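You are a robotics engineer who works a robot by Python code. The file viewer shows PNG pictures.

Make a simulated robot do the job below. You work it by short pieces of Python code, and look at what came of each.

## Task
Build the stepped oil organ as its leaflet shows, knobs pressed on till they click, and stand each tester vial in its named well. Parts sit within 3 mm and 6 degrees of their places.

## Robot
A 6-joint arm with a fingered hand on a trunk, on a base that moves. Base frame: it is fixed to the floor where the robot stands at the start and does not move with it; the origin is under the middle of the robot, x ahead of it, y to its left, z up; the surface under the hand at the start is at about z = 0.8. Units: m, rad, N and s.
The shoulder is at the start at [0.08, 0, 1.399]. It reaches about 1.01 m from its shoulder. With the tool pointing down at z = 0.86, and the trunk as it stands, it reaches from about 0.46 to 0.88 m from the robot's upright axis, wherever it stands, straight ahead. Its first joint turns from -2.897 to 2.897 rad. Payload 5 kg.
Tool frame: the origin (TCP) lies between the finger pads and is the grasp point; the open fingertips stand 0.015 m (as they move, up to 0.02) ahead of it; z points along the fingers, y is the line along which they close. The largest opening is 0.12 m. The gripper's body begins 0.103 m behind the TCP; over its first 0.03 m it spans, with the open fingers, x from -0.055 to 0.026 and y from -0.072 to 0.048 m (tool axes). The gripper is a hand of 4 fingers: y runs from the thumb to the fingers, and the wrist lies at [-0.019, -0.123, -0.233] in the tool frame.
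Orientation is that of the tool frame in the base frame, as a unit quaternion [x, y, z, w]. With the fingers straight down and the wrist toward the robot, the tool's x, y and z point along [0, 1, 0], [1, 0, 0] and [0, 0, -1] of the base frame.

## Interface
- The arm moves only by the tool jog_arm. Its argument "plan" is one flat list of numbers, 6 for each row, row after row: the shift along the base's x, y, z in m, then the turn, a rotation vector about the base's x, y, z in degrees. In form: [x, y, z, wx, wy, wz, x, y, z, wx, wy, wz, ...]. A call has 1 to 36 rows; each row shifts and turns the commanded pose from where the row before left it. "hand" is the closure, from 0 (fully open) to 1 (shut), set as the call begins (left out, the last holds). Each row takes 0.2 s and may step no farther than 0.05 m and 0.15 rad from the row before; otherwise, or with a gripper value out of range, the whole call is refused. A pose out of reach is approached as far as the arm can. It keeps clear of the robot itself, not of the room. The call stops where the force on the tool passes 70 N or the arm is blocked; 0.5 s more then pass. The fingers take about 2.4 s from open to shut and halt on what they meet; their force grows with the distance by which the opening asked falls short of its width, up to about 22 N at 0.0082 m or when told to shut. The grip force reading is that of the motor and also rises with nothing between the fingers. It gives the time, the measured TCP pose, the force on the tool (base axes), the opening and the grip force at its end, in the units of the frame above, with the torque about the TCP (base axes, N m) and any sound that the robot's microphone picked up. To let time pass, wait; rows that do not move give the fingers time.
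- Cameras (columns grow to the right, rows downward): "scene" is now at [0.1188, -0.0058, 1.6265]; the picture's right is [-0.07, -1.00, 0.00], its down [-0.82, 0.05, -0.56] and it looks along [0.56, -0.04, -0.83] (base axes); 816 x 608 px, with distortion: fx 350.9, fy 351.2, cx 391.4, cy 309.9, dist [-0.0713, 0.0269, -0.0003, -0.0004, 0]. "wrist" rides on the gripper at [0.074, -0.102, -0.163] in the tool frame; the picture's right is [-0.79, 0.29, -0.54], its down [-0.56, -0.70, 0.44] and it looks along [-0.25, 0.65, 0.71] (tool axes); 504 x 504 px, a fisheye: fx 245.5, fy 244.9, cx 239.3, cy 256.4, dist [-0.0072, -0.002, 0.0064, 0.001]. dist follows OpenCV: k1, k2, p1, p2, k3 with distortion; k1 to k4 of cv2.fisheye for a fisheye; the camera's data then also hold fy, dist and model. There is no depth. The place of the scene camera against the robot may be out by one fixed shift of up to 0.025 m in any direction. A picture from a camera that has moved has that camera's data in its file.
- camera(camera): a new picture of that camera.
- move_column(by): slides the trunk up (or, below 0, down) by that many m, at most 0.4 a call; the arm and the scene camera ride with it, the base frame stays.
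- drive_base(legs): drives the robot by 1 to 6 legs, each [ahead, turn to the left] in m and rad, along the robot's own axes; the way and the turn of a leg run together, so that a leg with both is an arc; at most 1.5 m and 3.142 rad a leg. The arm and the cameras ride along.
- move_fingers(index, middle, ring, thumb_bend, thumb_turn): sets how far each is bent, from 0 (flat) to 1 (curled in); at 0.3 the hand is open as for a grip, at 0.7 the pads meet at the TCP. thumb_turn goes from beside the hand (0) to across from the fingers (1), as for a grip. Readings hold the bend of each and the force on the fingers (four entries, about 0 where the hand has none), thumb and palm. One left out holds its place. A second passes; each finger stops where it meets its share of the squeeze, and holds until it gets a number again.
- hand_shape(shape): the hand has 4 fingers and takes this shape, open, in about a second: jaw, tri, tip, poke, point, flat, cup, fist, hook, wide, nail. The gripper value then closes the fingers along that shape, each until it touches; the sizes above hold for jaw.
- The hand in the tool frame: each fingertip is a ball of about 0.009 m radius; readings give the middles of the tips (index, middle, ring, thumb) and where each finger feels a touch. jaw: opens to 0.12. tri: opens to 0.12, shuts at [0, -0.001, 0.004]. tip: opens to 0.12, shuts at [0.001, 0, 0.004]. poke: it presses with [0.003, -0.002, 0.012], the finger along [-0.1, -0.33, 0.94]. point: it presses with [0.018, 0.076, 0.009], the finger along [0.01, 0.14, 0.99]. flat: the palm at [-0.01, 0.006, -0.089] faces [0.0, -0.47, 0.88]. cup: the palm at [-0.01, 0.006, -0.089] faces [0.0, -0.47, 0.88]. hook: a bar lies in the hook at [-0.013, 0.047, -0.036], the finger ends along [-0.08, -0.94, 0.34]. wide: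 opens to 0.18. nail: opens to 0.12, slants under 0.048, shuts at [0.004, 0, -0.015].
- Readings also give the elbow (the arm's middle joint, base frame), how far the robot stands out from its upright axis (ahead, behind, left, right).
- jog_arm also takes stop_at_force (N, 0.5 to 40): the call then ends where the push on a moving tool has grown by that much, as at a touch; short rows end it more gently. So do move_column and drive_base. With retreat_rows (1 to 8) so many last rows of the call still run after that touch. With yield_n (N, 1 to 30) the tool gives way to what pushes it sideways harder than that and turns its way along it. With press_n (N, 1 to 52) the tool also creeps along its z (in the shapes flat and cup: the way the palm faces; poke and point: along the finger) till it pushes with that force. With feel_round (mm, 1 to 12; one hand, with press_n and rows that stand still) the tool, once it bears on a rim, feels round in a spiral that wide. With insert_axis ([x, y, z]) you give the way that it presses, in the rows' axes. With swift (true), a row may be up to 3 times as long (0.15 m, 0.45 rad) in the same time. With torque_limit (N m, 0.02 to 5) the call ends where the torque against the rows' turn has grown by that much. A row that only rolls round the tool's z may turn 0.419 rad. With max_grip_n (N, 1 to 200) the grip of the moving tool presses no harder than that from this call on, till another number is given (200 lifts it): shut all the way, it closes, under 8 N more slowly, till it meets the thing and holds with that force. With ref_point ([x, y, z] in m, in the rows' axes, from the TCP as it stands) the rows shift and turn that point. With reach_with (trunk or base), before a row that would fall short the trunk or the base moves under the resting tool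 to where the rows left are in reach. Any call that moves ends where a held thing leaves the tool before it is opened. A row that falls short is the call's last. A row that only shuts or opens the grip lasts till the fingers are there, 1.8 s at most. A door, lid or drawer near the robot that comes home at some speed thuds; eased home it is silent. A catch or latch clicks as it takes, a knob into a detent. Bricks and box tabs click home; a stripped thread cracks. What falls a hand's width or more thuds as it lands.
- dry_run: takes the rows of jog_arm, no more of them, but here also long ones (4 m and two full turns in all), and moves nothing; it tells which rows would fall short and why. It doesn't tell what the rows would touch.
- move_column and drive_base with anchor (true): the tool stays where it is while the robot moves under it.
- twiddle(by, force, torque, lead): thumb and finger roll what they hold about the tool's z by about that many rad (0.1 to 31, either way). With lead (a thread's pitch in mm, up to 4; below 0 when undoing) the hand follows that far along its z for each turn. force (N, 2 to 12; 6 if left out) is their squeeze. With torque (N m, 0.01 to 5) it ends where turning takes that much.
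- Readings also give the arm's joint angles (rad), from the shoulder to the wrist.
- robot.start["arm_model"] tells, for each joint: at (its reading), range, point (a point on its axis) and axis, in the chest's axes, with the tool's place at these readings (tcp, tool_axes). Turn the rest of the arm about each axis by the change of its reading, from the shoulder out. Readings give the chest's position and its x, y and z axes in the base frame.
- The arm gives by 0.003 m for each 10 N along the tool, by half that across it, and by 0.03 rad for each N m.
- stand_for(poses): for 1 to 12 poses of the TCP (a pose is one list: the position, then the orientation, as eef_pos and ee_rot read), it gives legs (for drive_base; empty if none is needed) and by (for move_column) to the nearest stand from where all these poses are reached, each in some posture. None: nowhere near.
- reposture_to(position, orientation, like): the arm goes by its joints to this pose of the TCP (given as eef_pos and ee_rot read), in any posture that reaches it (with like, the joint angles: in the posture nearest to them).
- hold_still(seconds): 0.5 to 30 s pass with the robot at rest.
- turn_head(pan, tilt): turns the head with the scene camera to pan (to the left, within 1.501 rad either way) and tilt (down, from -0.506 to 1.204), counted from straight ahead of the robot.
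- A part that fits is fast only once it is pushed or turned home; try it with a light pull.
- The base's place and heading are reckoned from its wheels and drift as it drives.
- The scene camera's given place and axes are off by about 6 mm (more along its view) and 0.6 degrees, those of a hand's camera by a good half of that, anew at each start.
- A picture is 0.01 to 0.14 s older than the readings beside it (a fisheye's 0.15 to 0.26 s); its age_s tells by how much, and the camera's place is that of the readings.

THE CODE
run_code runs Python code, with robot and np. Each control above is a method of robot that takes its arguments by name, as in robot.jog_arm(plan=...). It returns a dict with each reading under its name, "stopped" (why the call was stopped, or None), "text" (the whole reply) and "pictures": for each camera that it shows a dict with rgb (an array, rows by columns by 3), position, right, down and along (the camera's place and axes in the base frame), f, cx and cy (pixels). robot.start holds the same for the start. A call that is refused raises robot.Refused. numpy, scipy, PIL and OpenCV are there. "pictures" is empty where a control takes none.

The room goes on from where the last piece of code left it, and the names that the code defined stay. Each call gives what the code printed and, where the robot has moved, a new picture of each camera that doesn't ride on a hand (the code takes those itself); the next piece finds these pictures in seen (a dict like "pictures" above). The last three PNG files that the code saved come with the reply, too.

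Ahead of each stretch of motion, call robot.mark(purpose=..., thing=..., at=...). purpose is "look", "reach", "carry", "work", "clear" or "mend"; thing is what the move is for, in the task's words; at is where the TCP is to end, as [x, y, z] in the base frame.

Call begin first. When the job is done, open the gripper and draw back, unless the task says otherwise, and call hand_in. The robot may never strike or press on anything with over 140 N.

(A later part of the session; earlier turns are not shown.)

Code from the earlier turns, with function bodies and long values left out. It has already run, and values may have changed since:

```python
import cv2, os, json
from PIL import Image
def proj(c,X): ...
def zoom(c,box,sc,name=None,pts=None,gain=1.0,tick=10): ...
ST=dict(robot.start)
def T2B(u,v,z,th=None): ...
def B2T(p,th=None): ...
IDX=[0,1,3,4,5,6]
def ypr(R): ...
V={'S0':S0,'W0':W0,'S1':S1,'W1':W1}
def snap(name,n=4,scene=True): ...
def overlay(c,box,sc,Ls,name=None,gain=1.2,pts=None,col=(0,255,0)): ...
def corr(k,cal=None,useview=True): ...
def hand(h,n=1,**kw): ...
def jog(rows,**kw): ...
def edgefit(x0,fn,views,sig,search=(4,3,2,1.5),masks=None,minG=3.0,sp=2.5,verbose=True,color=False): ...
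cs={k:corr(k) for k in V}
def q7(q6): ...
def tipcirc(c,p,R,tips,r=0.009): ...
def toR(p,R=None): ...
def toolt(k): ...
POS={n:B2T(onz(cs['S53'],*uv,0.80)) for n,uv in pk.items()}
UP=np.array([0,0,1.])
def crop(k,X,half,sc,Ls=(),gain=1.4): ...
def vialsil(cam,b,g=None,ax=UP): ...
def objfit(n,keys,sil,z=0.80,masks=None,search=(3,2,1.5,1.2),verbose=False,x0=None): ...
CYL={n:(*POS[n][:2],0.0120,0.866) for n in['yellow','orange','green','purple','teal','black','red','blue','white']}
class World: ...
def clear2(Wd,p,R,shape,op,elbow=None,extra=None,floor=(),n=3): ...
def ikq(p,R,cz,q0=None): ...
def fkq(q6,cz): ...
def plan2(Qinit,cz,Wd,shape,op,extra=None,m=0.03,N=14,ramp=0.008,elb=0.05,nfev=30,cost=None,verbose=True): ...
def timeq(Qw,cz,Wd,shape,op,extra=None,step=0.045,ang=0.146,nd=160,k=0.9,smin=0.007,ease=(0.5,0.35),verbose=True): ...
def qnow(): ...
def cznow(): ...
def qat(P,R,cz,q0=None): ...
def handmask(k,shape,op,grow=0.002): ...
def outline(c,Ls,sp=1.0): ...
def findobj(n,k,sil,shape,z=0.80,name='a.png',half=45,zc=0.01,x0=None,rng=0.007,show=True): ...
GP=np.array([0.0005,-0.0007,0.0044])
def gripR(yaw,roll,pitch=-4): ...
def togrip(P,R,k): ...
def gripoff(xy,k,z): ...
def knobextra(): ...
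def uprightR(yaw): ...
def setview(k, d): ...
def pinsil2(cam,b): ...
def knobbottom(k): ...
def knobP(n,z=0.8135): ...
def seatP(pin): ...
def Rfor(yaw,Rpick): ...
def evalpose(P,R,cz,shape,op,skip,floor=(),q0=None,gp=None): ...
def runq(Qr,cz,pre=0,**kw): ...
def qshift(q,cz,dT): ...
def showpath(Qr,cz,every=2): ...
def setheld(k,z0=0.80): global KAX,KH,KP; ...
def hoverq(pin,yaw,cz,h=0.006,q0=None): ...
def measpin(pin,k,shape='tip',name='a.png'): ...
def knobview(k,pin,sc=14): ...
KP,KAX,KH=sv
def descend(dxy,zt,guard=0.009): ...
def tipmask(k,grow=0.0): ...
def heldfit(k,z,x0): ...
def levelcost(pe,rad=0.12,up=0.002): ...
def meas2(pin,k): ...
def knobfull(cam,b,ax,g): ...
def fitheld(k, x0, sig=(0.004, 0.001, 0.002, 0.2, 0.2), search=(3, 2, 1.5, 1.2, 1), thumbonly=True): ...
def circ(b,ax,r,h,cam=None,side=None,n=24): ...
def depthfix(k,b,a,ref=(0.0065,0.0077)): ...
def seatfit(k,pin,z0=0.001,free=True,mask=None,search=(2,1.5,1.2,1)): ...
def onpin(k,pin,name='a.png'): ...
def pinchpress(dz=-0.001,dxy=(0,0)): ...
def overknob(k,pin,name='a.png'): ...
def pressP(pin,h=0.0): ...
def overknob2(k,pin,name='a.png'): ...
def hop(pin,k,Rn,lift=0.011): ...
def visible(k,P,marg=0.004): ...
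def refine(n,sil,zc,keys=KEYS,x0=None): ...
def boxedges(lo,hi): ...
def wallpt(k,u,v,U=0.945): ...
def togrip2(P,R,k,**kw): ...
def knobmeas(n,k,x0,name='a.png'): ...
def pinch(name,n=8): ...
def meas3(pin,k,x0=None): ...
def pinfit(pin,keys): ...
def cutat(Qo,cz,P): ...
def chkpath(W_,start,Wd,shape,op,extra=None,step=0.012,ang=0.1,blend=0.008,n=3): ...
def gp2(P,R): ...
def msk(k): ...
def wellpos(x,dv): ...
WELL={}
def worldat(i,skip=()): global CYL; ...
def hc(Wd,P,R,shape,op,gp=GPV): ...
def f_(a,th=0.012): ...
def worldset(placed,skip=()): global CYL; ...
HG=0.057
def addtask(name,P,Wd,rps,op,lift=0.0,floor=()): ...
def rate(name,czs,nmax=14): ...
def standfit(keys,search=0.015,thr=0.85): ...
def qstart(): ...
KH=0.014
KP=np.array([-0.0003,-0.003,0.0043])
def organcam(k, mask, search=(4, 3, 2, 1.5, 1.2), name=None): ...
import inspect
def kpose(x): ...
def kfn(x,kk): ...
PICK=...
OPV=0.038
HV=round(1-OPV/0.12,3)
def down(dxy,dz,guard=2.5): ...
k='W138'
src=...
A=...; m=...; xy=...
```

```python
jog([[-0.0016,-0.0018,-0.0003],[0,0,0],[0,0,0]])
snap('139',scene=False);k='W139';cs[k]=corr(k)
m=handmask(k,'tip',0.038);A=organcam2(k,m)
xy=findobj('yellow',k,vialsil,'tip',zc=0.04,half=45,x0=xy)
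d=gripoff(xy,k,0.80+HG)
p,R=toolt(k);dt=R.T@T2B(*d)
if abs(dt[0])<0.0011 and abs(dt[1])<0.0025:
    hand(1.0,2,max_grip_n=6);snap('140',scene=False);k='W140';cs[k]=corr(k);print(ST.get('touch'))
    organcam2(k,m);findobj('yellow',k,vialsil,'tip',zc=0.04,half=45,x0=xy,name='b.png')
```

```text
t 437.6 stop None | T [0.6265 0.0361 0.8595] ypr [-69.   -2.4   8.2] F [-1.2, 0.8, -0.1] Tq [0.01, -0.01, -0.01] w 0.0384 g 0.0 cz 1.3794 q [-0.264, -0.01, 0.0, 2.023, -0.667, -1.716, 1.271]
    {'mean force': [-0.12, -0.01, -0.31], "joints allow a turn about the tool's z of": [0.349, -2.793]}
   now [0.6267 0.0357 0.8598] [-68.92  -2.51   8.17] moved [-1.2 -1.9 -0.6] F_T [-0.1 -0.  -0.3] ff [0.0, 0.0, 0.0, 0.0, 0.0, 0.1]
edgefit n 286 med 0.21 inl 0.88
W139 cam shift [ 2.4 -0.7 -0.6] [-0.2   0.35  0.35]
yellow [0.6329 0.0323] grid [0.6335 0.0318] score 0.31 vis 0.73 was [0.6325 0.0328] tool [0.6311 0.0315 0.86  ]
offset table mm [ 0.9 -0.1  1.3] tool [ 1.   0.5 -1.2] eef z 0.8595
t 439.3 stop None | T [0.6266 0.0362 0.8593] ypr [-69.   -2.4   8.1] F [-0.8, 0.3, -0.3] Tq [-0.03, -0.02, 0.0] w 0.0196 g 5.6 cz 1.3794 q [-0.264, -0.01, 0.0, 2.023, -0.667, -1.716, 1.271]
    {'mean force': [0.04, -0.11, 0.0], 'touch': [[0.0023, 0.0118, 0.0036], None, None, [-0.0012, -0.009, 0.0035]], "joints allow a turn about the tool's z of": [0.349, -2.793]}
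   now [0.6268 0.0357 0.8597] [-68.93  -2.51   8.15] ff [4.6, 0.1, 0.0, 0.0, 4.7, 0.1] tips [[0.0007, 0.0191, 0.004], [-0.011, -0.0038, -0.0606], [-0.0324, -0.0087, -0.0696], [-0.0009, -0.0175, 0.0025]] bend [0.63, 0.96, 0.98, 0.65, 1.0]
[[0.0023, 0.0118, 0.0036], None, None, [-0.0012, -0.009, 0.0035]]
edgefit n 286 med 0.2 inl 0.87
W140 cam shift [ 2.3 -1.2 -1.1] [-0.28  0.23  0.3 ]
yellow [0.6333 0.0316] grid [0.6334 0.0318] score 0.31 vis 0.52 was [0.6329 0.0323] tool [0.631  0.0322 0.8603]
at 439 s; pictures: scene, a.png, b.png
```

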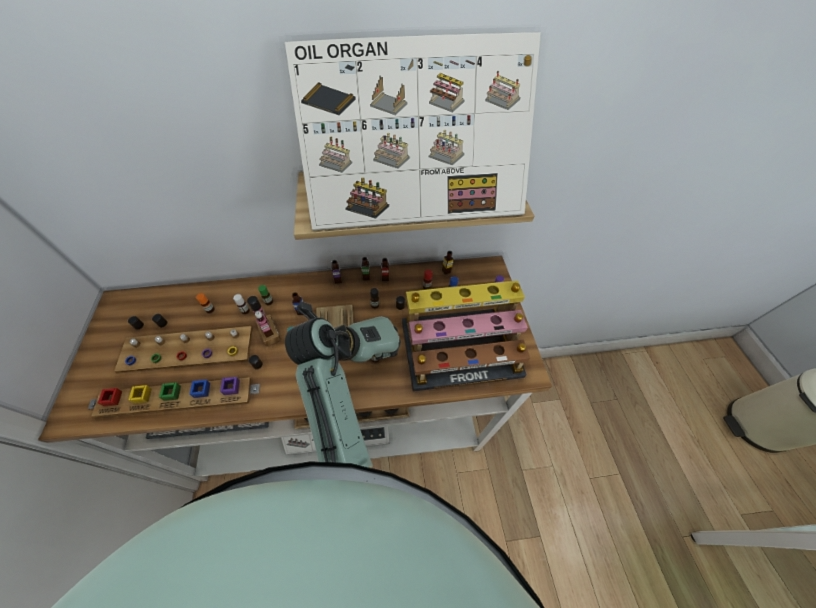

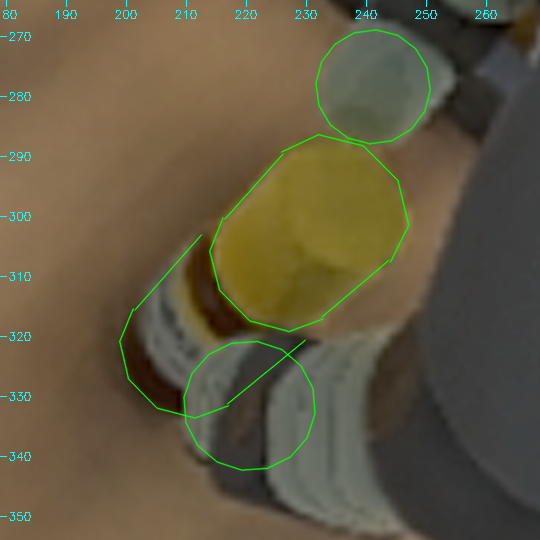

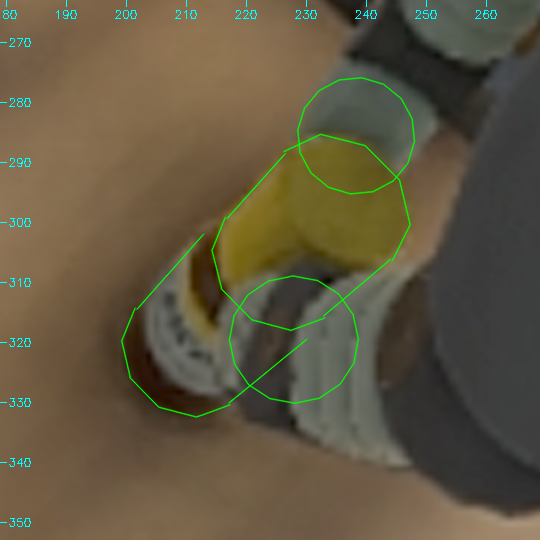

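```python
def setvial(k,xy):
    global KP,KAX,KH
    p,R=toolt(k);b=R.T@(T2B(*xy,0.80)-p);KAX=R.T@UP;t=V[k]['st']['touch']
    mid=(np.array(t[0])+np.array(t[3]))/2;KH=(mid-b)@KAX;KP=b+KAX*KH;print('KP',KP.round(4),'KAX',KAX.round(3),'KH %.4f'%KH,'touch mid',mid)
def vialextra(): return (np.array([KP-KAX*(KH-h) for h in (0.010,0.028,0.045)]),np.array([0.0135,0.012,0.012]))
def fitvial(k,x0=None,sig=(0.0015,0.001,0.001,0.1,0.1),search=(3,2,1.5,1.2,1),verbose=True):
    p,R=toolt(k);c=cs[k];e1=np.cross([0,1,0],KAX);e1/=np.linalg.norm(e1);e2=np.cross(KAX,e1)
    def pose(x):
        a=KAX+x[3]*e1+x[4]*e2;a/=np.linalg.norm(a);return x[:3]-a*KH,a
    def fn(x,kk):
        b,a=pose(x);return vialsil(c['position'],p+R@b,ax=R@a)
    ft=np.array(V[k]['st']['fingertips']);m=np.zeros((504,504),np.uint8)
    P=np.array([a for a,b in tipcirc(c,p,R,[ft[3]],0.011)]);cv2.fillPoly(m,[proj(c,P).astype(np.int32)],1)
    u=proj(c,p+R@ft[3]).astype(int);m[u[1]-13:u[1]+25,u[0]+3:u[0]+40]=1;m[u[1]:u[1]+25,u[0]-13:u[0]+40]=1
    x=edgefit(np.r_[KP,0,0] if x0 is None else np.array(x0,float),fn,{k:c},list(sig),search=search,sp=1.0,masks={k:m>0},verbose=verbose)
    b,a=pose(x);aw=B2T(R@a)
    if verbose: print(k,'x',x.round(4),'axis',aw.round(3),'tilt %.1f'%np.degrees(np.arccos(aw[2])),'bottom',B2T(p+R@b).round(4))
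    return x,b,a,fn(x,k)
def wellq(n,yaw,cz,h,q0=None):
    R=uprightR(yaw);P=T2B(*(np.array(WELL[n])+[0,0,h]));p=P-R@(KP-KAX*KH);q,e=ikq(p,R,cz,None if q0 is None else q7(q0))
    if e>1e-3: print('short',e)
    return q[IDX],p,R
xy=objfit('yellow',[k],vialsil,masks={k:handmask(k,'tip',0.02,0.001)},search=(1.5,1.2),x0=np.array([0.6333,0.0316]))
setvial(k,xy);CYL.pop('yellow',None)
Wd=World(());ex=vialextra();cz=cznow()
q0=qstart();p0,R0_,_=fkq(q0,cz)
qup=ikq(p0+[0,0,0.025],R0_,cz,q7(q0))[0][IDX]
for yaw in (-90,-80,-70,-60):
    qh,ph,Rh=wellq('yellow',yaw,cz,0.012,q0);print(yaw,qh.round(2),clear2(Wd,ph,Rh,'tip',0.02,fkq(qh,cz)[2]),clear2(Wd,ph-[0,0,0.024],Rh,'tip',0.034,fkq(qh,cz)[2]))
```

```text
KP [0.0015 0.0012 0.0037] KAX [ 0.146  0.039 -0.988] KH 0.0569 touch mid [0.0006 0.0014 0.0036]
short 0.011331896502526114
-90 [ 0.06  0.42  1.99 -0.76 -2.01  1.02] (np.float64(-0.008511153970961232), 'leaf -9(51) wshelf 32(8) pinL3 46(27)') (np.float64(-0.008511153970961232), 'leaf -9(51) pinL3 21(27) wshelf 28(51)')
-80 [ 0.09  0.39  2.06 -0.66 -1.97  0.89] (np.float64(0.012963486748840309), 'leaf 13(51) wshelf 27(8) pinL3 46(27)') (np.float64(0.012963486748840309), 'leaf 13(51) pinL3 21(27) wshelf 31(51)')
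-70 [ 0.14  0.35  2.11 -0.54 -1.91  0.75] (np.float64(0.022257996873677972), 'wshelf 22(8) leaf 35(51) pinL3 47(27)') (np.float64(0.022600180030618575), 'pinL3 23(27) wshelf 28(35) leaf 35(51)')
-60 [ 0.19  0.33  2.15 -0.4  -1.86  0.61] (np.float64(0.01752623304717308), 'wshelf 18(8) leaf 34(8) pinL3 48(27)') (np.float64(0.024604524853055504), 'pinL3 25(27) wshelf 25(35) shY 36(27)')
at 439 s; pictures: none, as the robot has not moved
```

```python
def upcost(pe,w=3.0,rad=0.10):
    lc=levelcost(pe,rad,0.012)
    return lambda p,R: np.hypot(lc(p,R),w*np.linalg.norm((R@KAX)[:2]))
def carryplan(n,yaw,via,h=0.012,lift=0.025,m=0.028,N=12,skip=(),smin=0.008):
    cz=cznow();Wd=World(skip);ex=vialextra();q0=qstart();p0,R0_,_=fkq(q0,cz)
    qup=ikq(p0+[0,0,lift],R0_,cz,q7(q0))[0][IDX]
    Qs=[qup]
    for P,y in via:
        R=uprightR(y);q,e=ikq(T2B(*P),R,cz,q7(Qs[-1]));Qs.append(q[IDX])
        if e>1e-3: print('via short',e)
    qh,ph,Rh=wellq(n,yaw,cz,h,Qs[-1])
    Qo=plan2(Qs+[qh],cz,Wd,'tip',0.02,ex,m=m,N=N,cost=upcost(ph),nfev=40)
    Qr=timeq(np.vstack([q0,Qo]),cz,Wd,'tip',0.02,ex,smin=smin,step=0.04)
    for q in Qr[::2]:
        p,R,el=fkq(q,cz);print('  ',B2T(p).round(3),ypr(R).round(0),'tilt %.0f'%np.degrees(np.arccos((R@KAX)[2])),clear2(Wd,p,R,'tip',0.02,el,ex,n=2)[1],q.round(2))
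    return Qr,ph
Qr,ph=carryplan('yellow',-70,[((0.65,0.0,0.98),-69),((0.67,-0.06,1.045),-69)])
```

```text
via short 0.007427014958985571
opt 2.2s 0.175
rows 16 len 0.32 table -4@0%(62) shY 9@100%(62) wshelf 22@100%(8) pinL3 25@72%(62) shP 29@13%(22) shB 33@0%(22) q6 -1.94 q4 2.02
   [0.633 0.03  0.86 ] [-69.  -3.   8.] tilt 0 table -4(62) shP 31(24) [-0.26 -0.01  2.02 -0.67 -1.71  1.27]
   [0.632 0.03  0.872] [-70.  -3.   8.] tilt 0 table 8(62) shP 31(23) [-0.26 -0.    2.05 -0.67 -1.74  1.25]
code290:15: RuntimeWarning: invalid value encountered in arccos
  p,R,el=fkq(q,cz);print('  ',B2T(p).round(3),ypr(R).round(0),'tilt %.0f'%np.degrees(np.arccos((R@KAX)[2])),clear2(Wd,p,R,'tip',0.02,el,ex,n=2)[1],q.round(2))
   [0.639 0.026 0.903] [-68.  -2.   8.] tilt nan shP 29(22) shY 35(4) [-0.24  0.03  2.11 -0.66 -1.79  1.15]
   [0.652 0.012 0.952] [-62.  -2.   8.] tilt nan shY 29(2) pinL3 36(4) [-0.17  0.1   2.2  -0.61 -1.83  0.95]
   [ 0.666 -0.007  1.008] [-54.  -2.   8.] tilt nan shY 35(62) pinL3 44(1) [-0.07  0.2   2.28 -0.5  -1.9   0.71]
   [ 0.677 -0.036  1.052] [-50.  -4.   9.] tilt 2 pinL3 26(62) wshelf 31(6) [ 0.03  0.28  2.32 -0.42 -1.94  0.56]
   [ 0.682 -0.079  1.066] [-54.  -5.   9.] tilt 3 pinL3 27(62) wshelf 27(5) [ 0.11  0.33  2.29 -0.43 -1.94  0.56]
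   [ 0.689 -0.118  1.043] [-66.  -3.   9.] tilt 0 shY 22(62) wshelf 26(8) [ 0.14  0.35  2.17 -0.51 -1.93  0.69]
   [ 0.695 -0.123  1.03 ] [-70.  -2.   8.] tilt nan shY 9(62) wshelf 22(8) [ 0.14  0.35  2.11 -0.54 -1.91  0.75]
at 439 s; pictures: none, as the robot has not moved
```

```python
def measwell(n,k,x0=None,name='a.png'):
    cs[k]=corr(k);m=handmask(k,'tip',round(V[k]['st']['gripper_width'],3))
    p,R=toolt(k);mm=np.zeros((504,504),np.uint8)
    P=np.array(vialsil(cs[k]['position'],p+R@(KP-KAX*KH),ax=R@KAX)).reshape(-1,3);cv2.fillConvexPoly(mm,cv2.convexHull(proj(cs[k],P).astype(np.int32)),1)
    mm=cv2.dilate(mm,np.ones((9,9),np.uint8))
    for o in PLACED:
        P=np.array(vialsil(cs[k]['position'],T2B(*(np.array(WELL[o])-[0,0,0.012])))).reshape(-1,3);cv2.fillConvexPoly(mm,cv2.convexHull(proj(cs[k],P).astype(np.int32)),1)
    A=organcam2(k,m|(mm>0),0.003)
    x,b,a,L=fitvial(k,x0);p,R=toolt(k);d=np.array(WELL[n])-B2T(p+R@b)
    print('well - vial bottom mm',(d*1000).round(1),'nominal',((np.array(WELL[n])-B2T(p+R@(KP-KAX*KH)))*1000).round(1),'touch',V[k]['st'].get('touch'))
    Image.fromarray(crop(k,p+R@(b+a*0.02),70,7,list(A)+L,gain=1.4)).save(name);return d,x,B2T(R@a)
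PLACED=[]
robot.mark(purpose='carry',thing='yellow tester vial',at=[float(v) for v in toR(ph-[0,0,0.024])])
ok=runq(np.vstack([Qr,Qr[-1:]]),cz)
snap('141');k='W141'
d,x,a=measwell('yellow',k)
```

```text
t 443.0 stop None | T [ 0.6887 -0.1183  1.0293] ypr [-69.4  -2.2   8.2] F [0.5, -0.2, 0.5] Tq [-0.03, 0.02, -0.02] w 0.02 g 5.8 cz 1.3794 q [0.138, 0.353, 0.0, 2.114, -0.539, -1.911, 0.747]
    {'touch': [[-0.0001, 0.0129, 0.0036], None, None, [-0.0001, -0.0084, 0.0041]], "joints allow a turn about the tool's z of": [0.175, -2.094]}
edgefit n 444 med 0.19 inl 0.85
W141 cam shift [3.8 0.7 0.5] [0.49 0.3  0.14]
edgefit n 95 med 0.14 inl 0.93
W141 x [ 0.0012  0.0022  0.0039 -0.0056  0.0202] axis [ 0.009 -0.009  1.   ] tilt 0.7 bottom [ 0.6916 -0.1259  0.9684]
well - vial bottom mm [  5.5   2.6 -10.7] nominal [  4.9   2.6 -10.9] touch [[-0.0001, 0.0129, 0.0036], None, None, [-0.0001, -0.0084, 0.0041]]
at 443 s; pictures: scene, a.png
```

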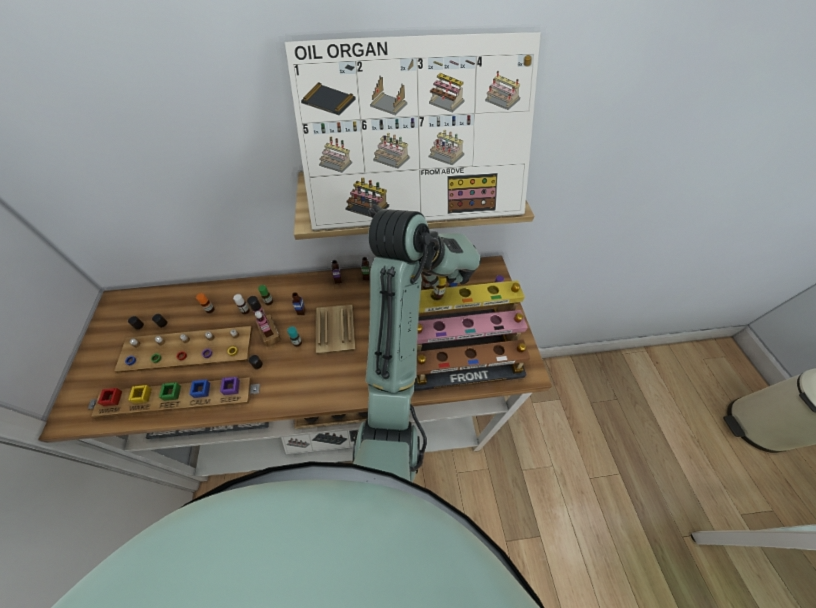

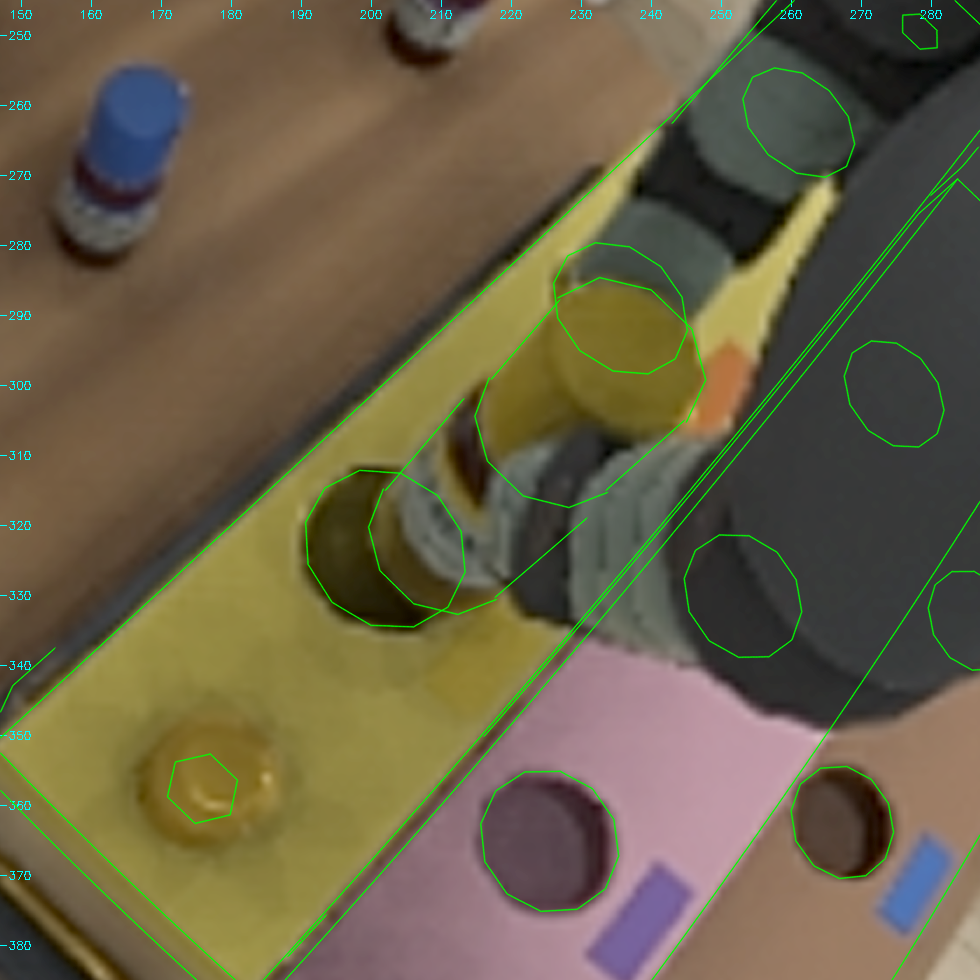

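```python
jog([[0.003,0.0015,-0.002],[0.0021,0.0011,-0.003],[0,0,-0.0015],[0,0,0]])
snap('142',scene=False);k='W142'
d,x,a=measwell('yellow',k,x)
```

```text
t 443.9 stop None | T [ 0.6948 -0.1158  1.0246] ypr [-69.4  -2.2   8.2] F [0.3, 0.0, -0.5] Tq [-0.01, 0.01, 0.0] w 0.0185 g 5.9 cz 1.3794 q [0.129, 0.353, 0.0, 2.091, -0.541, -1.894, 0.764]
    {'touch': [[0.0005, 0.0133, 0.0038], None, None, [-0.0003, -0.0079, 0.0039]], "joints allow a turn about the tool's z of": [0.175, -2.094]}
   now [ 0.6945 -0.1157  1.0236] [-69.37  -2.4    8.19] moved [ 7.4  0.9 -4.8] F_T [ 0.3  0.1 -0.5] ff [4.4, 0.0, 0.0, 0.0, 4.4, 0.0]
edgefit n 394 med 0.16 inl 0.86
W142 cam shift [ 4.5 -0.6 -0.1] [0.29 0.29 0.02]
edgefit n 97 med 0.24 inl 0.82
W142 x [0.0016 0.002  0.0038 0.0058 0.0086] axis [-0.006 -0.003  1.   ] tilt 0.3 bottom [ 0.6996 -0.1232  0.9639]
well - vial bottom mm [-2.6 -0.  -6.1] nominal [-1.9 -0.1 -6.3] touch [[0.0005, 0.0133, 0.0038], None, None, [-0.0003, -0.0079, 0.0039]]
at 444 s; pictures: scene, a.png
```

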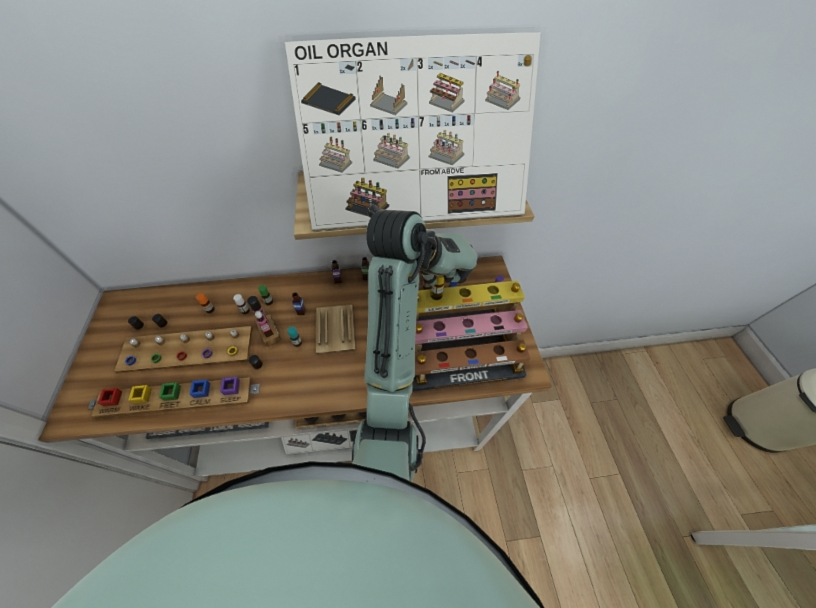

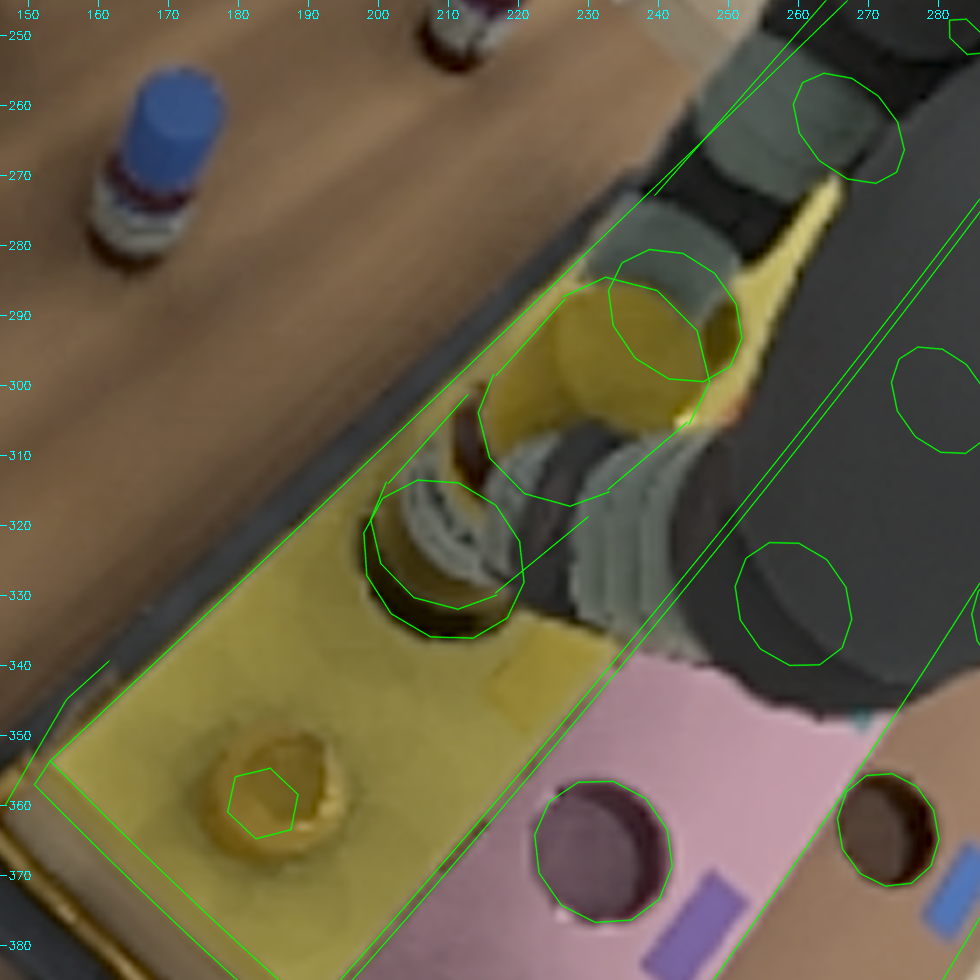

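```python
def insert(d,gain=0.75):
    H=-d[2];rows=[[d[0]*gain,d[1]*gain,-0.001]];z=0.001
    while z<H+0.012+0.003:
        s=0.002 if z<H+0.002 else (0.003 if z<H+0.007 else 0.0012)
        rows.append([0,0,-s]);z+=s
    z0=ST['eef_pos'][2];r=jog(rows,stop_at_force=2);print('went down %.1f of %.1f'%((z0-ST['eef_pos'][2])*1000,(H+0.012)*1000),r.get('heard'));return r
insert(d)
snap('143',scene=False);k='W143'
d,x,a=measwell('yellow',k,x)
```

```text
t 447.1 stop stopped in row 13: the force on the tool changed by as much as was asked; the commanded pose now lies on the row's line, as far along as the tool got | T [ 0.6926 -0.1142  1.0038] ypr [-69.4  -2.3   8.2] F [-0.1, -0.1, 0.5] Tq [0.02, 0.02, 0.03] w 0.02 g 6.0 cz 1.3794 q [0.127, 0.316, 0.0, 2.077, -0.534, -1.85, 0.792]
    {'touch': [[0.0005, 0.0132, 0.0039], None, None, [0.0004, -0.0085, 0.0042]], "joints allow a turn about the tool's z of": [0.349, -2.269], 'stopped in row 13': "the force on the tool changed by as much as was asked; the commanded pose now lies on the row's line, as far along as the tool got"}
   now [ 0.6928 -0.114   1.0039] [-69.32  -2.4    8.23] moved [ -1.8   1.7 -19.6] F_T [-0.1 -0.1  0.5] ff [4.6, 0.1, 0.1, 0.1, 4.8, 0.1]
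went down 20.8 of 18.1 None
edgefit n 396 med 0.17 inl 0.86
W143 cam shift [4.6 0.7 0.2] [0.33 0.46 0.01]
edgefit n 94 med 0.24 inl 0.87
W143 x [ 0.0013  0.0018  0.003  -0.0236 -0.0635] axis [-0.006  0.075  0.997] tilt 4.3 bottom [ 0.6978 -0.127   0.9448]
well - vial bottom mm [-0.8  3.8 12.9] nominal [-0.8 -0.7 13.7] touch [[0.0005, 0.0132, 0.0039], None, None, [0.0004, -0.0085, 0.0042]]
at 447 s; pictures: scene, a.png
```

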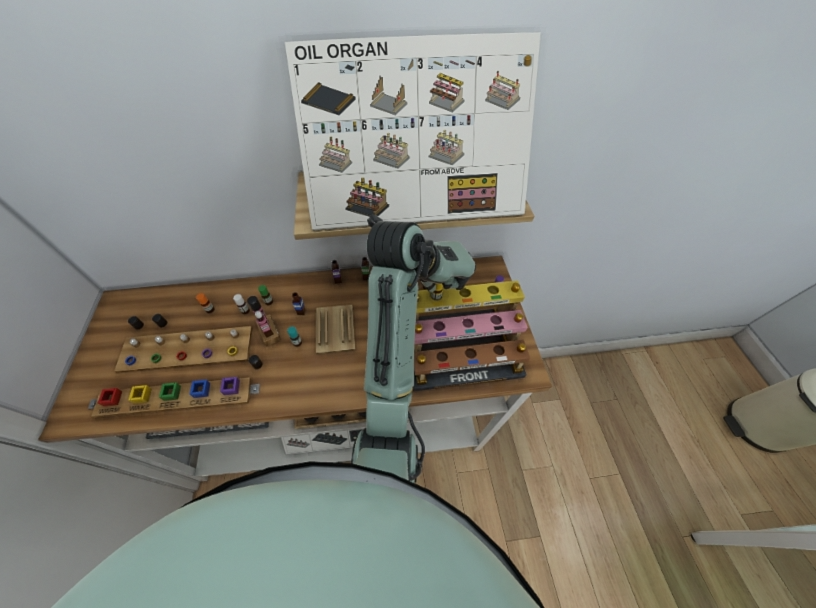

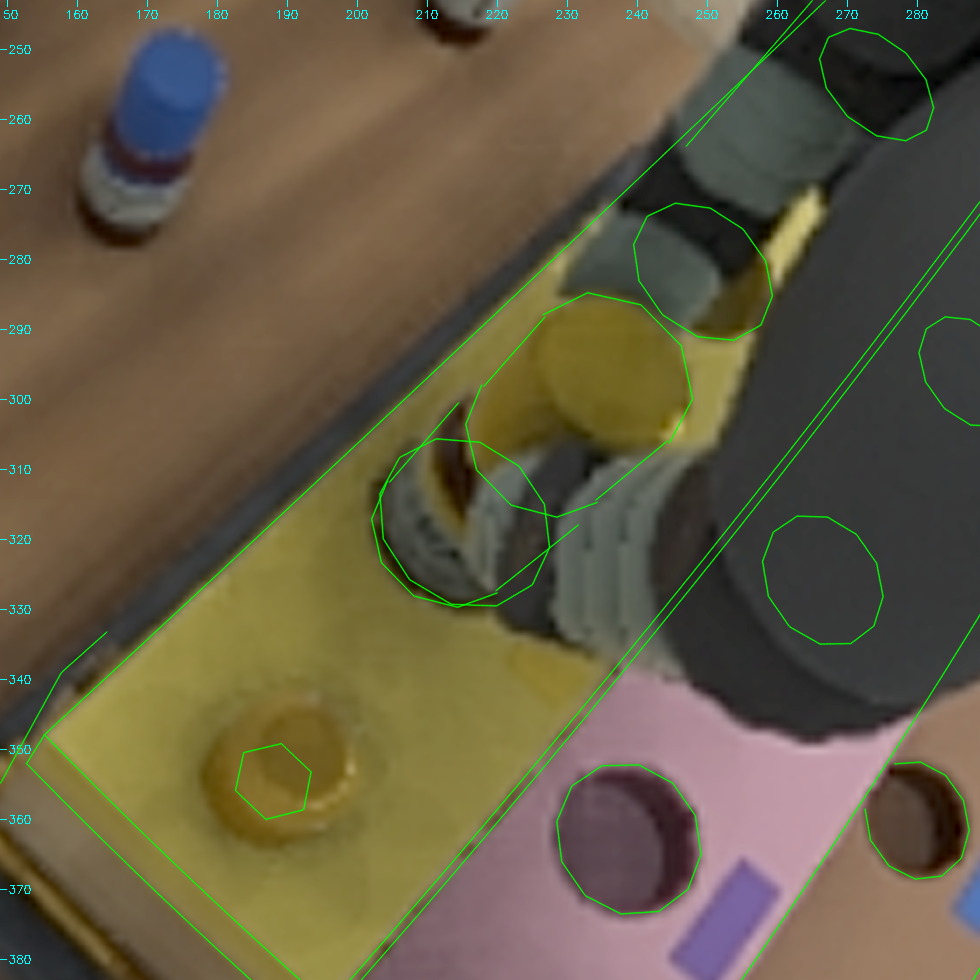

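```python
def placed(n):
    w=WELL[n];CYL[n]=(w[0],w[1],0.011,w[2]+0.0535);PLACED.append(n)
def reachplan(n,via,h=0.034,lift=0.026,m=0.03,N=14,up=(0,0),op=None):
    op=OPV if op is None else op
    cz=cznow();Wd=World(());q0=qstart();p0,R0_,_=fkq(q0,cz)
    qup=ikq(p0+T2B(up[0],up[1],lift),R0_,cz,q7(q0))[0][IDX];Qs=[qup]
    for P,y in via:
        q,e=ikq(T2B(*P),gripR(*y),cz,q7(Qs[-1]));Qs.append(q[IDX])
        if e>1e-3: print('via short',e)
    Rp=gripR(*PICK[n]);Pg=T2B(*POS[n][:2],0.80+HG);qh=qat(Pg+[0,0,h],Rp,cz,Qs[-1])
    Qo=plan2(Qs+[qh],cz,Wd,'tip',op,m=m,N=N,cost=levelcost(Pg+[0,0,h+0.004],0.08,0.015),nfev=40)
    Qr=timeq(np.vstack([q0,Qo]),cz,Wd,'tip',op,smin=0.008)
    for q in Qr[::2]:
        p,R,el=fkq(q,cz);print('  ',B2T(p).round(3),ypr(R).round(0),clear2(Wd,p,R,'tip',op,el,n=2)[1],q.round(2))
    print('grip',evalpose(Pg,Rp,cz,'tip',op,(n,),q0=q7(qh)))
    return Qr,Pg-Rp@GP
robot.mark(purpose='clear',thing='yellow tester vial',at=[float(v) for v in np.array(ST['eef_pos'])+[0,0,0.026]])
hand(HV,1);placed('yellow')
Qr,pg=reachplan('orange',[((0.66,0.0,1.04),(-50,5,-3)),((0.68,0.25,1.02),(0,5,-3)),((0.8,0.46,0.96),(25,8,-3))])
```

```text
t 448.8 stop None | T [ 0.6928 -0.1141  1.0033] ypr [-69.3  -2.4   8.2] F [-0.1, 0.0, 0.0] Tq [0.03, 0.01, 0.02] w 0.0391 g 0.1 cz 1.3794 q [0.127, 0.316, 0.0, 2.075, -0.532, -1.848, 0.794]
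    {'mean force': [-0.11, -0.08, 0.33], "joints allow a turn about the tool's z of": [0.349, -2.269]}
   now [ 0.6931 -0.114   1.0034] [-69.32  -2.38   8.21] ff [0.0, 0.0, 0.0, 0.1, 0.0, 0.0] tips [[0.0, 0.028, 0.0048], [-0.0115, -0.0036, -0.0562], [-0.0326, -0.0093, -0.0654], [0.0, -0.0289, 0.0028]] bend [0.57, 0.93, 0.95, 0.57, 1.0]
opt 2.9s 0.493
rows 33 len 0.69 yellow 6@0%(0) pinL3 18@0%(27) wshelf 18@3%(8) orange 21@100%(27) pk1 27@57%(0) leaf 29@1%(51) q6 -1.92 q4 1.03
   [ 0.698 -0.12   1.004] [-70.  -2.   8.] yellow 6(0) pinL3 18(27) [ 0.13  0.31  2.08 -0.53 -1.85  0.79]
   [ 0.699 -0.121  1.015] [-70.  -2.   8.] yellow 7(0) wshelf 21(35) [ 0.13  0.34  2.08 -0.54 -1.88  0.78]
   [ 0.698 -0.119  1.031] [-69.  -3.   8.] yellow 12(0) wshelf 19(8) [ 0.13  0.36  2.11 -0.55 -1.91  0.75]
   [ 0.694 -0.101  1.033] [-67.  -3.   9.] yellow 9(0) wshelf 22(8) [ 0.1   0.34  2.15 -0.54 -1.91  0.73]
   [ 0.691 -0.085  1.032] [-64.  -3.   9.] yellow 9(0) wshelf 24(8) [ 0.07  0.32  2.18 -0.53 -1.92  0.72]
   [ 0.687 -0.067  1.031] [-62.  -3.   9.] yellow 18(0) wshelf 27(8) [ 0.04  0.3   2.21 -0.52 -1.92  0.71]
   [ 0.68  -0.023  1.027] [-54.  -3.   9.] wshelf 30(8) pinL3 43(0) [-0.03  0.26  2.26 -0.49 -1.91  0.67]
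   [0.676 0.03  1.017] [-44.  -3.   7.] wshelf 31(8) leaf 50(35) [-0.12  0.22  2.28 -0.44 -1.89  0.6 ]
   [0.676 0.083 1.005] [-32.  -2.   5.] wshelf 30(35) leaf 49(35) [-0.21  0.2   2.27 -0.39 -1.86  0.52]
   [0.681 0.133 0.993] [-21.  -1.   4.] wshelf 29(35) leaf 49(35) [-0.29  0.21  2.23 -0.33 -1.82  0.45]
   [0.693 0.183 0.984] [-11.  -1.   3.] wshelf 31(35) leaf 54(36) [-0.35  0.24  2.16 -0.26 -1.77  0.37]
   [0.71  0.234 0.978] [-2. -0.  3.] wshelf 31(40) leaf 61(40) [-0.4   0.29  2.06 -0.19 -1.71  0.3 ]
   [0.735 0.292 0.973] [ 8. -1.  3.] pk1 31(0) pk2 38(27) [-0.45  0.36  1.91 -0.11 -1.63  0.23]
   [0.757 0.336 0.964] [15. -1.  4.] pk1 29(27) pk2 33(27) [-0.48  0.43  1.77 -0.05 -1.54  0.18]
   [0.779 0.378 0.949] [20. -1.  5.] pk1 34(27) pk2 55(27) [-0.5   0.5   1.6   0.   -1.44  0.13]
   [0.816 0.441 0.917] [27. -1.  7.] orange 40(0) white 57(27) [-0.53  0.62  1.27  0.09 -1.22  0.05]
   [0.835 0.475 0.898] [30. -3.  8.] orange 22(0) wall 46(26) [-0.55  0.7   1.06  0.14 -1.07  0.  ]
grip (np.float64(0.04152509402763034), 'board 42(27) wall 43(26) table 48(27)', array([-0.5536,  0.7134,  0.    ,  0.9286,  0.156 , -0.9472, -0.0251]))
at 449 s; pictures: scene
```

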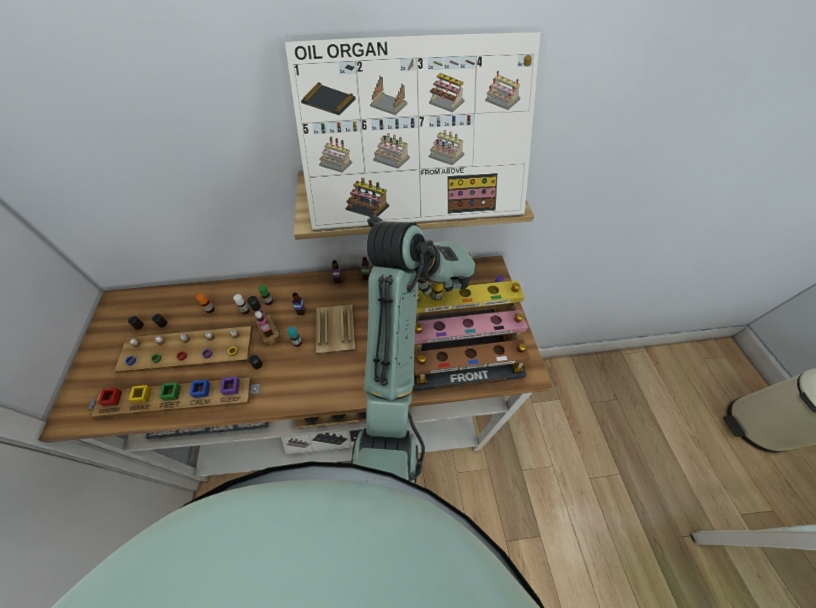

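```python
Qr,pg=reachplan('orange',[((0.66,0.0,1.04),(-50,5,-3)),((0.68,0.25,1.02),(0,5,-3)),((0.8,0.46,0.96),(25,8,-3))],lift=0.036,up=(-0.010,-0.0035))
```

```text
opt 3.1s 0.487
rows 31 len 0.70 yellow 6@0%(0) pinL3 18@0%(27) orange 21@100%(27) wshelf 24@1%(35) pk1 27@57%(0) leaf 31@0%(51) q6 -1.94 q4 1.03
   [ 0.698 -0.12   1.004] [-70.  -2.   8.] yellow 6(0) pinL3 18(27) [ 0.13  0.31  2.08 -0.53 -1.85  0.79]
   [ 0.696 -0.124  1.015] [-70.  -2.   8.] yellow 8(0) wshelf 24(35) [ 0.14  0.33  2.09 -0.54 -1.88  0.78]
   [ 0.691 -0.124  1.031] [-70.  -2.   8.] yellow 14(0) wshelf 26(8) [ 0.14  0.36  2.12 -0.54 -1.93  0.75]
   [ 0.686 -0.101  1.042] [-66.  -3.   8.] yellow 18(0) wshelf 29(8) [ 0.1   0.34  2.19 -0.53 -1.94  0.69]
   [ 0.684 -0.072  1.037] [-61.  -3.   8.] yellow 19(0) wshelf 29(8) [ 0.05  0.31  2.22 -0.52 -1.94  0.67]
   [ 0.678 -0.027  1.03 ] [-53.  -3.   7.] wshelf 30(8) pinL3 44(0) [-0.02  0.27  2.26 -0.49 -1.93  0.63]
   [0.675 0.023 1.018] [-43.  -2.   5.] wshelf 30(8) leaf 48(35) [-0.11  0.23  2.28 -0.44 -1.91  0.56]
   [0.675 0.076 1.006] [-32.  -2.   4.] wshelf 30(35) leaf 49(35) [-0.2   0.21  2.27 -0.39 -1.87  0.49]
   [0.68  0.126 0.994] [-21.  -1.   3.] wshelf 29(35) leaf 49(35) [-0.28  0.21  2.23 -0.33 -1.83  0.42]
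   [0.69  0.176 0.985] [-11.  -1.   2.] wshelf 30(35) leaf 53(36) [-0.34  0.23  2.16 -0.27 -1.78  0.36]
   [0.707 0.228 0.979] [-2. -0.  2.] wshelf 30(40) leaf 59(40) [-0.4   0.28  2.07 -0.2  -1.72  0.3 ]
   [0.732 0.287 0.974] [ 8. -1.  3.] pk1 32(0) pk2 41(27) [-0.45  0.35  1.93 -0.12 -1.64  0.23]
   [0.754 0.333 0.966] [14. -1.  4.] pk1 29(0) pk2 34(27) [-0.48  0.42  1.79 -0.06 -1.56  0.18]
   [0.778 0.377 0.95 ] [20. -0.  5.] pk1 35(27) pk2 55(27) [-0.5   0.5   1.61  0.   -1.45  0.13]
   [0.816 0.441 0.918] [27. -1.  7.] orange 40(0) white 57(27) [-0.53  0.62  1.28  0.09 -1.23  0.05]
   [0.835 0.475 0.898] [30. -3.  8.] orange 22(0) wall 46(26) [-0.55  0.7   1.06  0.14 -1.07  0.  ]
grip (np.float64(0.04152509402763034), 'board 42(27) wall 43(26) table 48(27)', array([-0.5536,  0.7134,  0.    ,  0.9286,  0.156 , -0.9472, -0.0251]))
at 449 s; pictures: none, as the robot has not moved
```

```python
def mk(purpose,thing,P): robot.mark(purpose=purpose,thing=thing,at=[float(v) for v in toR(P)])
mk('reach','orange tester vial',pg)
ok=runq(np.vstack([Qr,Qr[-1:]]),cz)
snap('144');k='W144';cs[k]=corr(k)
xy=findobj('orange',k,vialsil,'tip',zc=0.035,half=60,rng=0.012)
d=gripoff(xy,k,0.80+HG)
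Image.fromarray(zoom(V[k],(0,0,504,504),2,gain=1.3,tick=50)).save('b.png')
```

```text
t 455.4 stop None | T [0.8287 0.4872 0.8991] ypr [30.6 -2.7  8. ] F [0.6, -0.2, 0.6] Tq [-0.02, 0.0, -0.03] w 0.039 g 0.0 cz 1.3789 q [-0.555, 0.721, 0.0, 1.025, 0.141, -1.054, 0.0]
    {"joints allow a turn about the tool's z of": [1.222, -0.698]}
orange [0.8396 0.4841] grid [0.8385 0.484 ] score 0.31 vis 0.79 was [0.837  0.4815] tool [0.8385 0.4826 0.8982]
offset table mm [  2.1   0.8 -36.9] tool [-5.5  0.5 36.5] eef z 0.8991
at 455 s; pictures: scene, a.png, b.png
```

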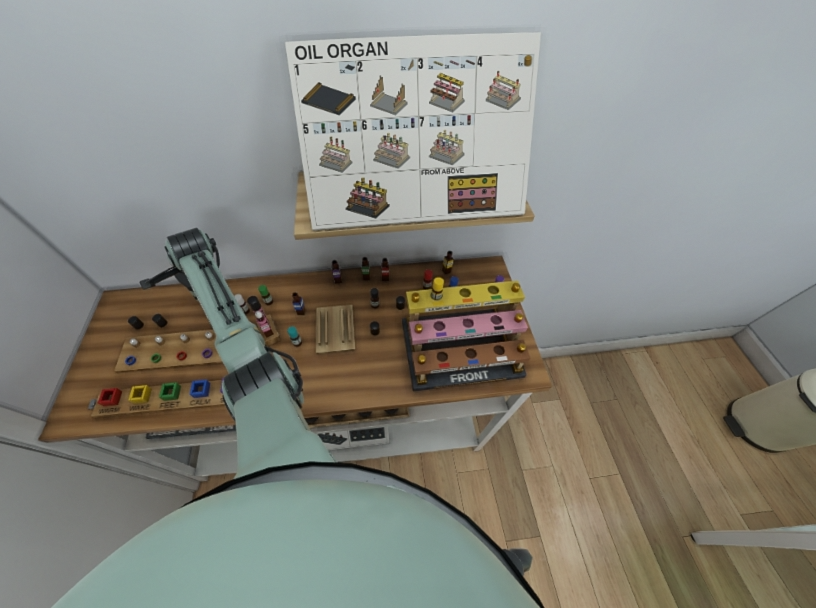

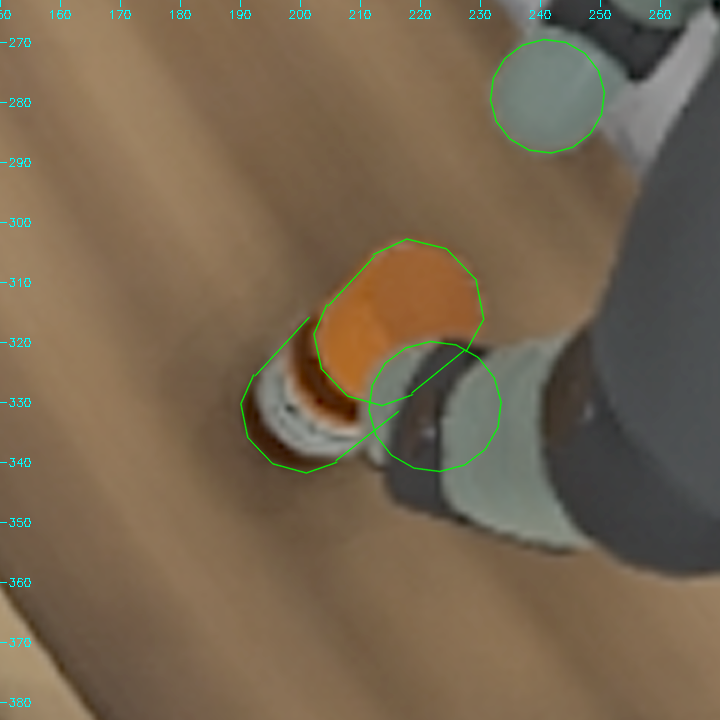

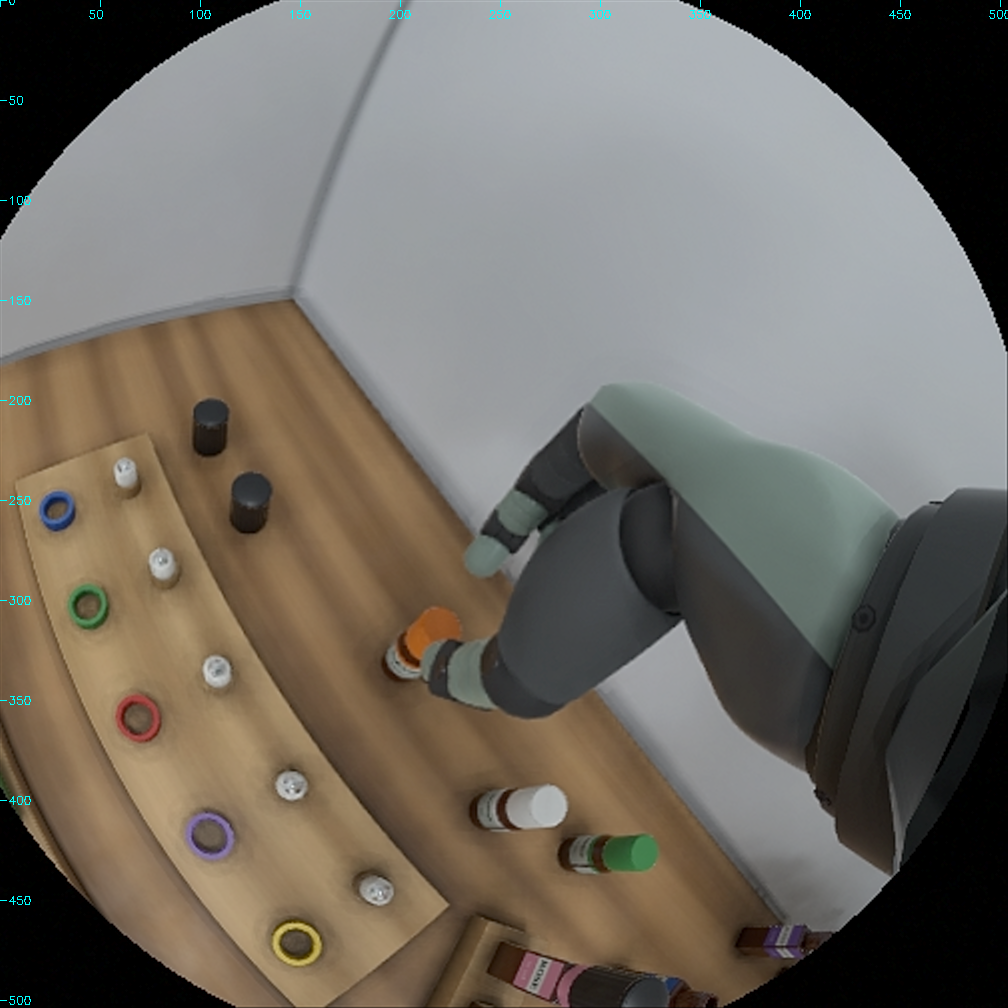

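```python
def fit3(n,k,xy):
    op=round(V[k]['st']['gripper_width'],3);m=handmask(k,'tip',op,0.001);c=cs[k]
    x=edgefit(np.r_[xy,0.80],lambda x,kk:vialsil(c['position'],T2B(*x)),{k:c},[0.01]*3,search=(1.5,1.2,1),sp=0.8,masks={k:m},verbose=False);return x
for kk in ('W137','W138','W139'): print(kk,fit3('yellow',kk,[0.633,0.032]).round(4))
print(fit3('orange','W144',xy).round(4))
down([0.0015,0.0005],-0.035)
snap('145',scene=False);k='W145';cs[k]=corr(k)
xy=findobj('orange',k,vialsil,'tip',zc=0.04,half=45,x0=xy)
d=gripoff(xy,k,0.80+HG);print(fit3('orange',k,xy).round(4))
```

```text
W137 [0.6332 0.0328 0.8018]
W138 [0.6325 0.0325 0.7996]
W139 [0.6328 0.0333 0.8018]
[0.841  0.4845 0.7971]
t 457.0 stop None | T [0.8295 0.4877 0.8618] ypr [30.6 -2.7  8. ] F [-0.2, -1.0, -0.6] Tq [-0.01, -0.03, 0.01] w 0.039 g 0.0 cz 1.3789 q [-0.553, 0.721, 0.0, 0.918, 0.152, -0.948, -0.019]
    {"joints allow a turn about the tool's z of": [1.047, -0.698]}
   now [0.8305 0.4869 0.8618] [30.44 -2.8   7.88] moved [  1.8  -0.5 -36.2] F_T [-0.  -1.  -0.6] ff [0.0, 0.0, 0.0, 0.1, 0.0, 0.0]
orange [0.839  0.4822] grid [0.8391 0.4821] score 0.33 vis 0.70 was [0.8396 0.4841] tool [0.8402 0.4821 0.862 ]
offset table mm [-0.2 -0.6 -0.6] tool [-0.5 -0.5  0.6] eef z 0.8618
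[0.839  0.4822 0.8001]
at 457 s; pictures: scene, a.png
```

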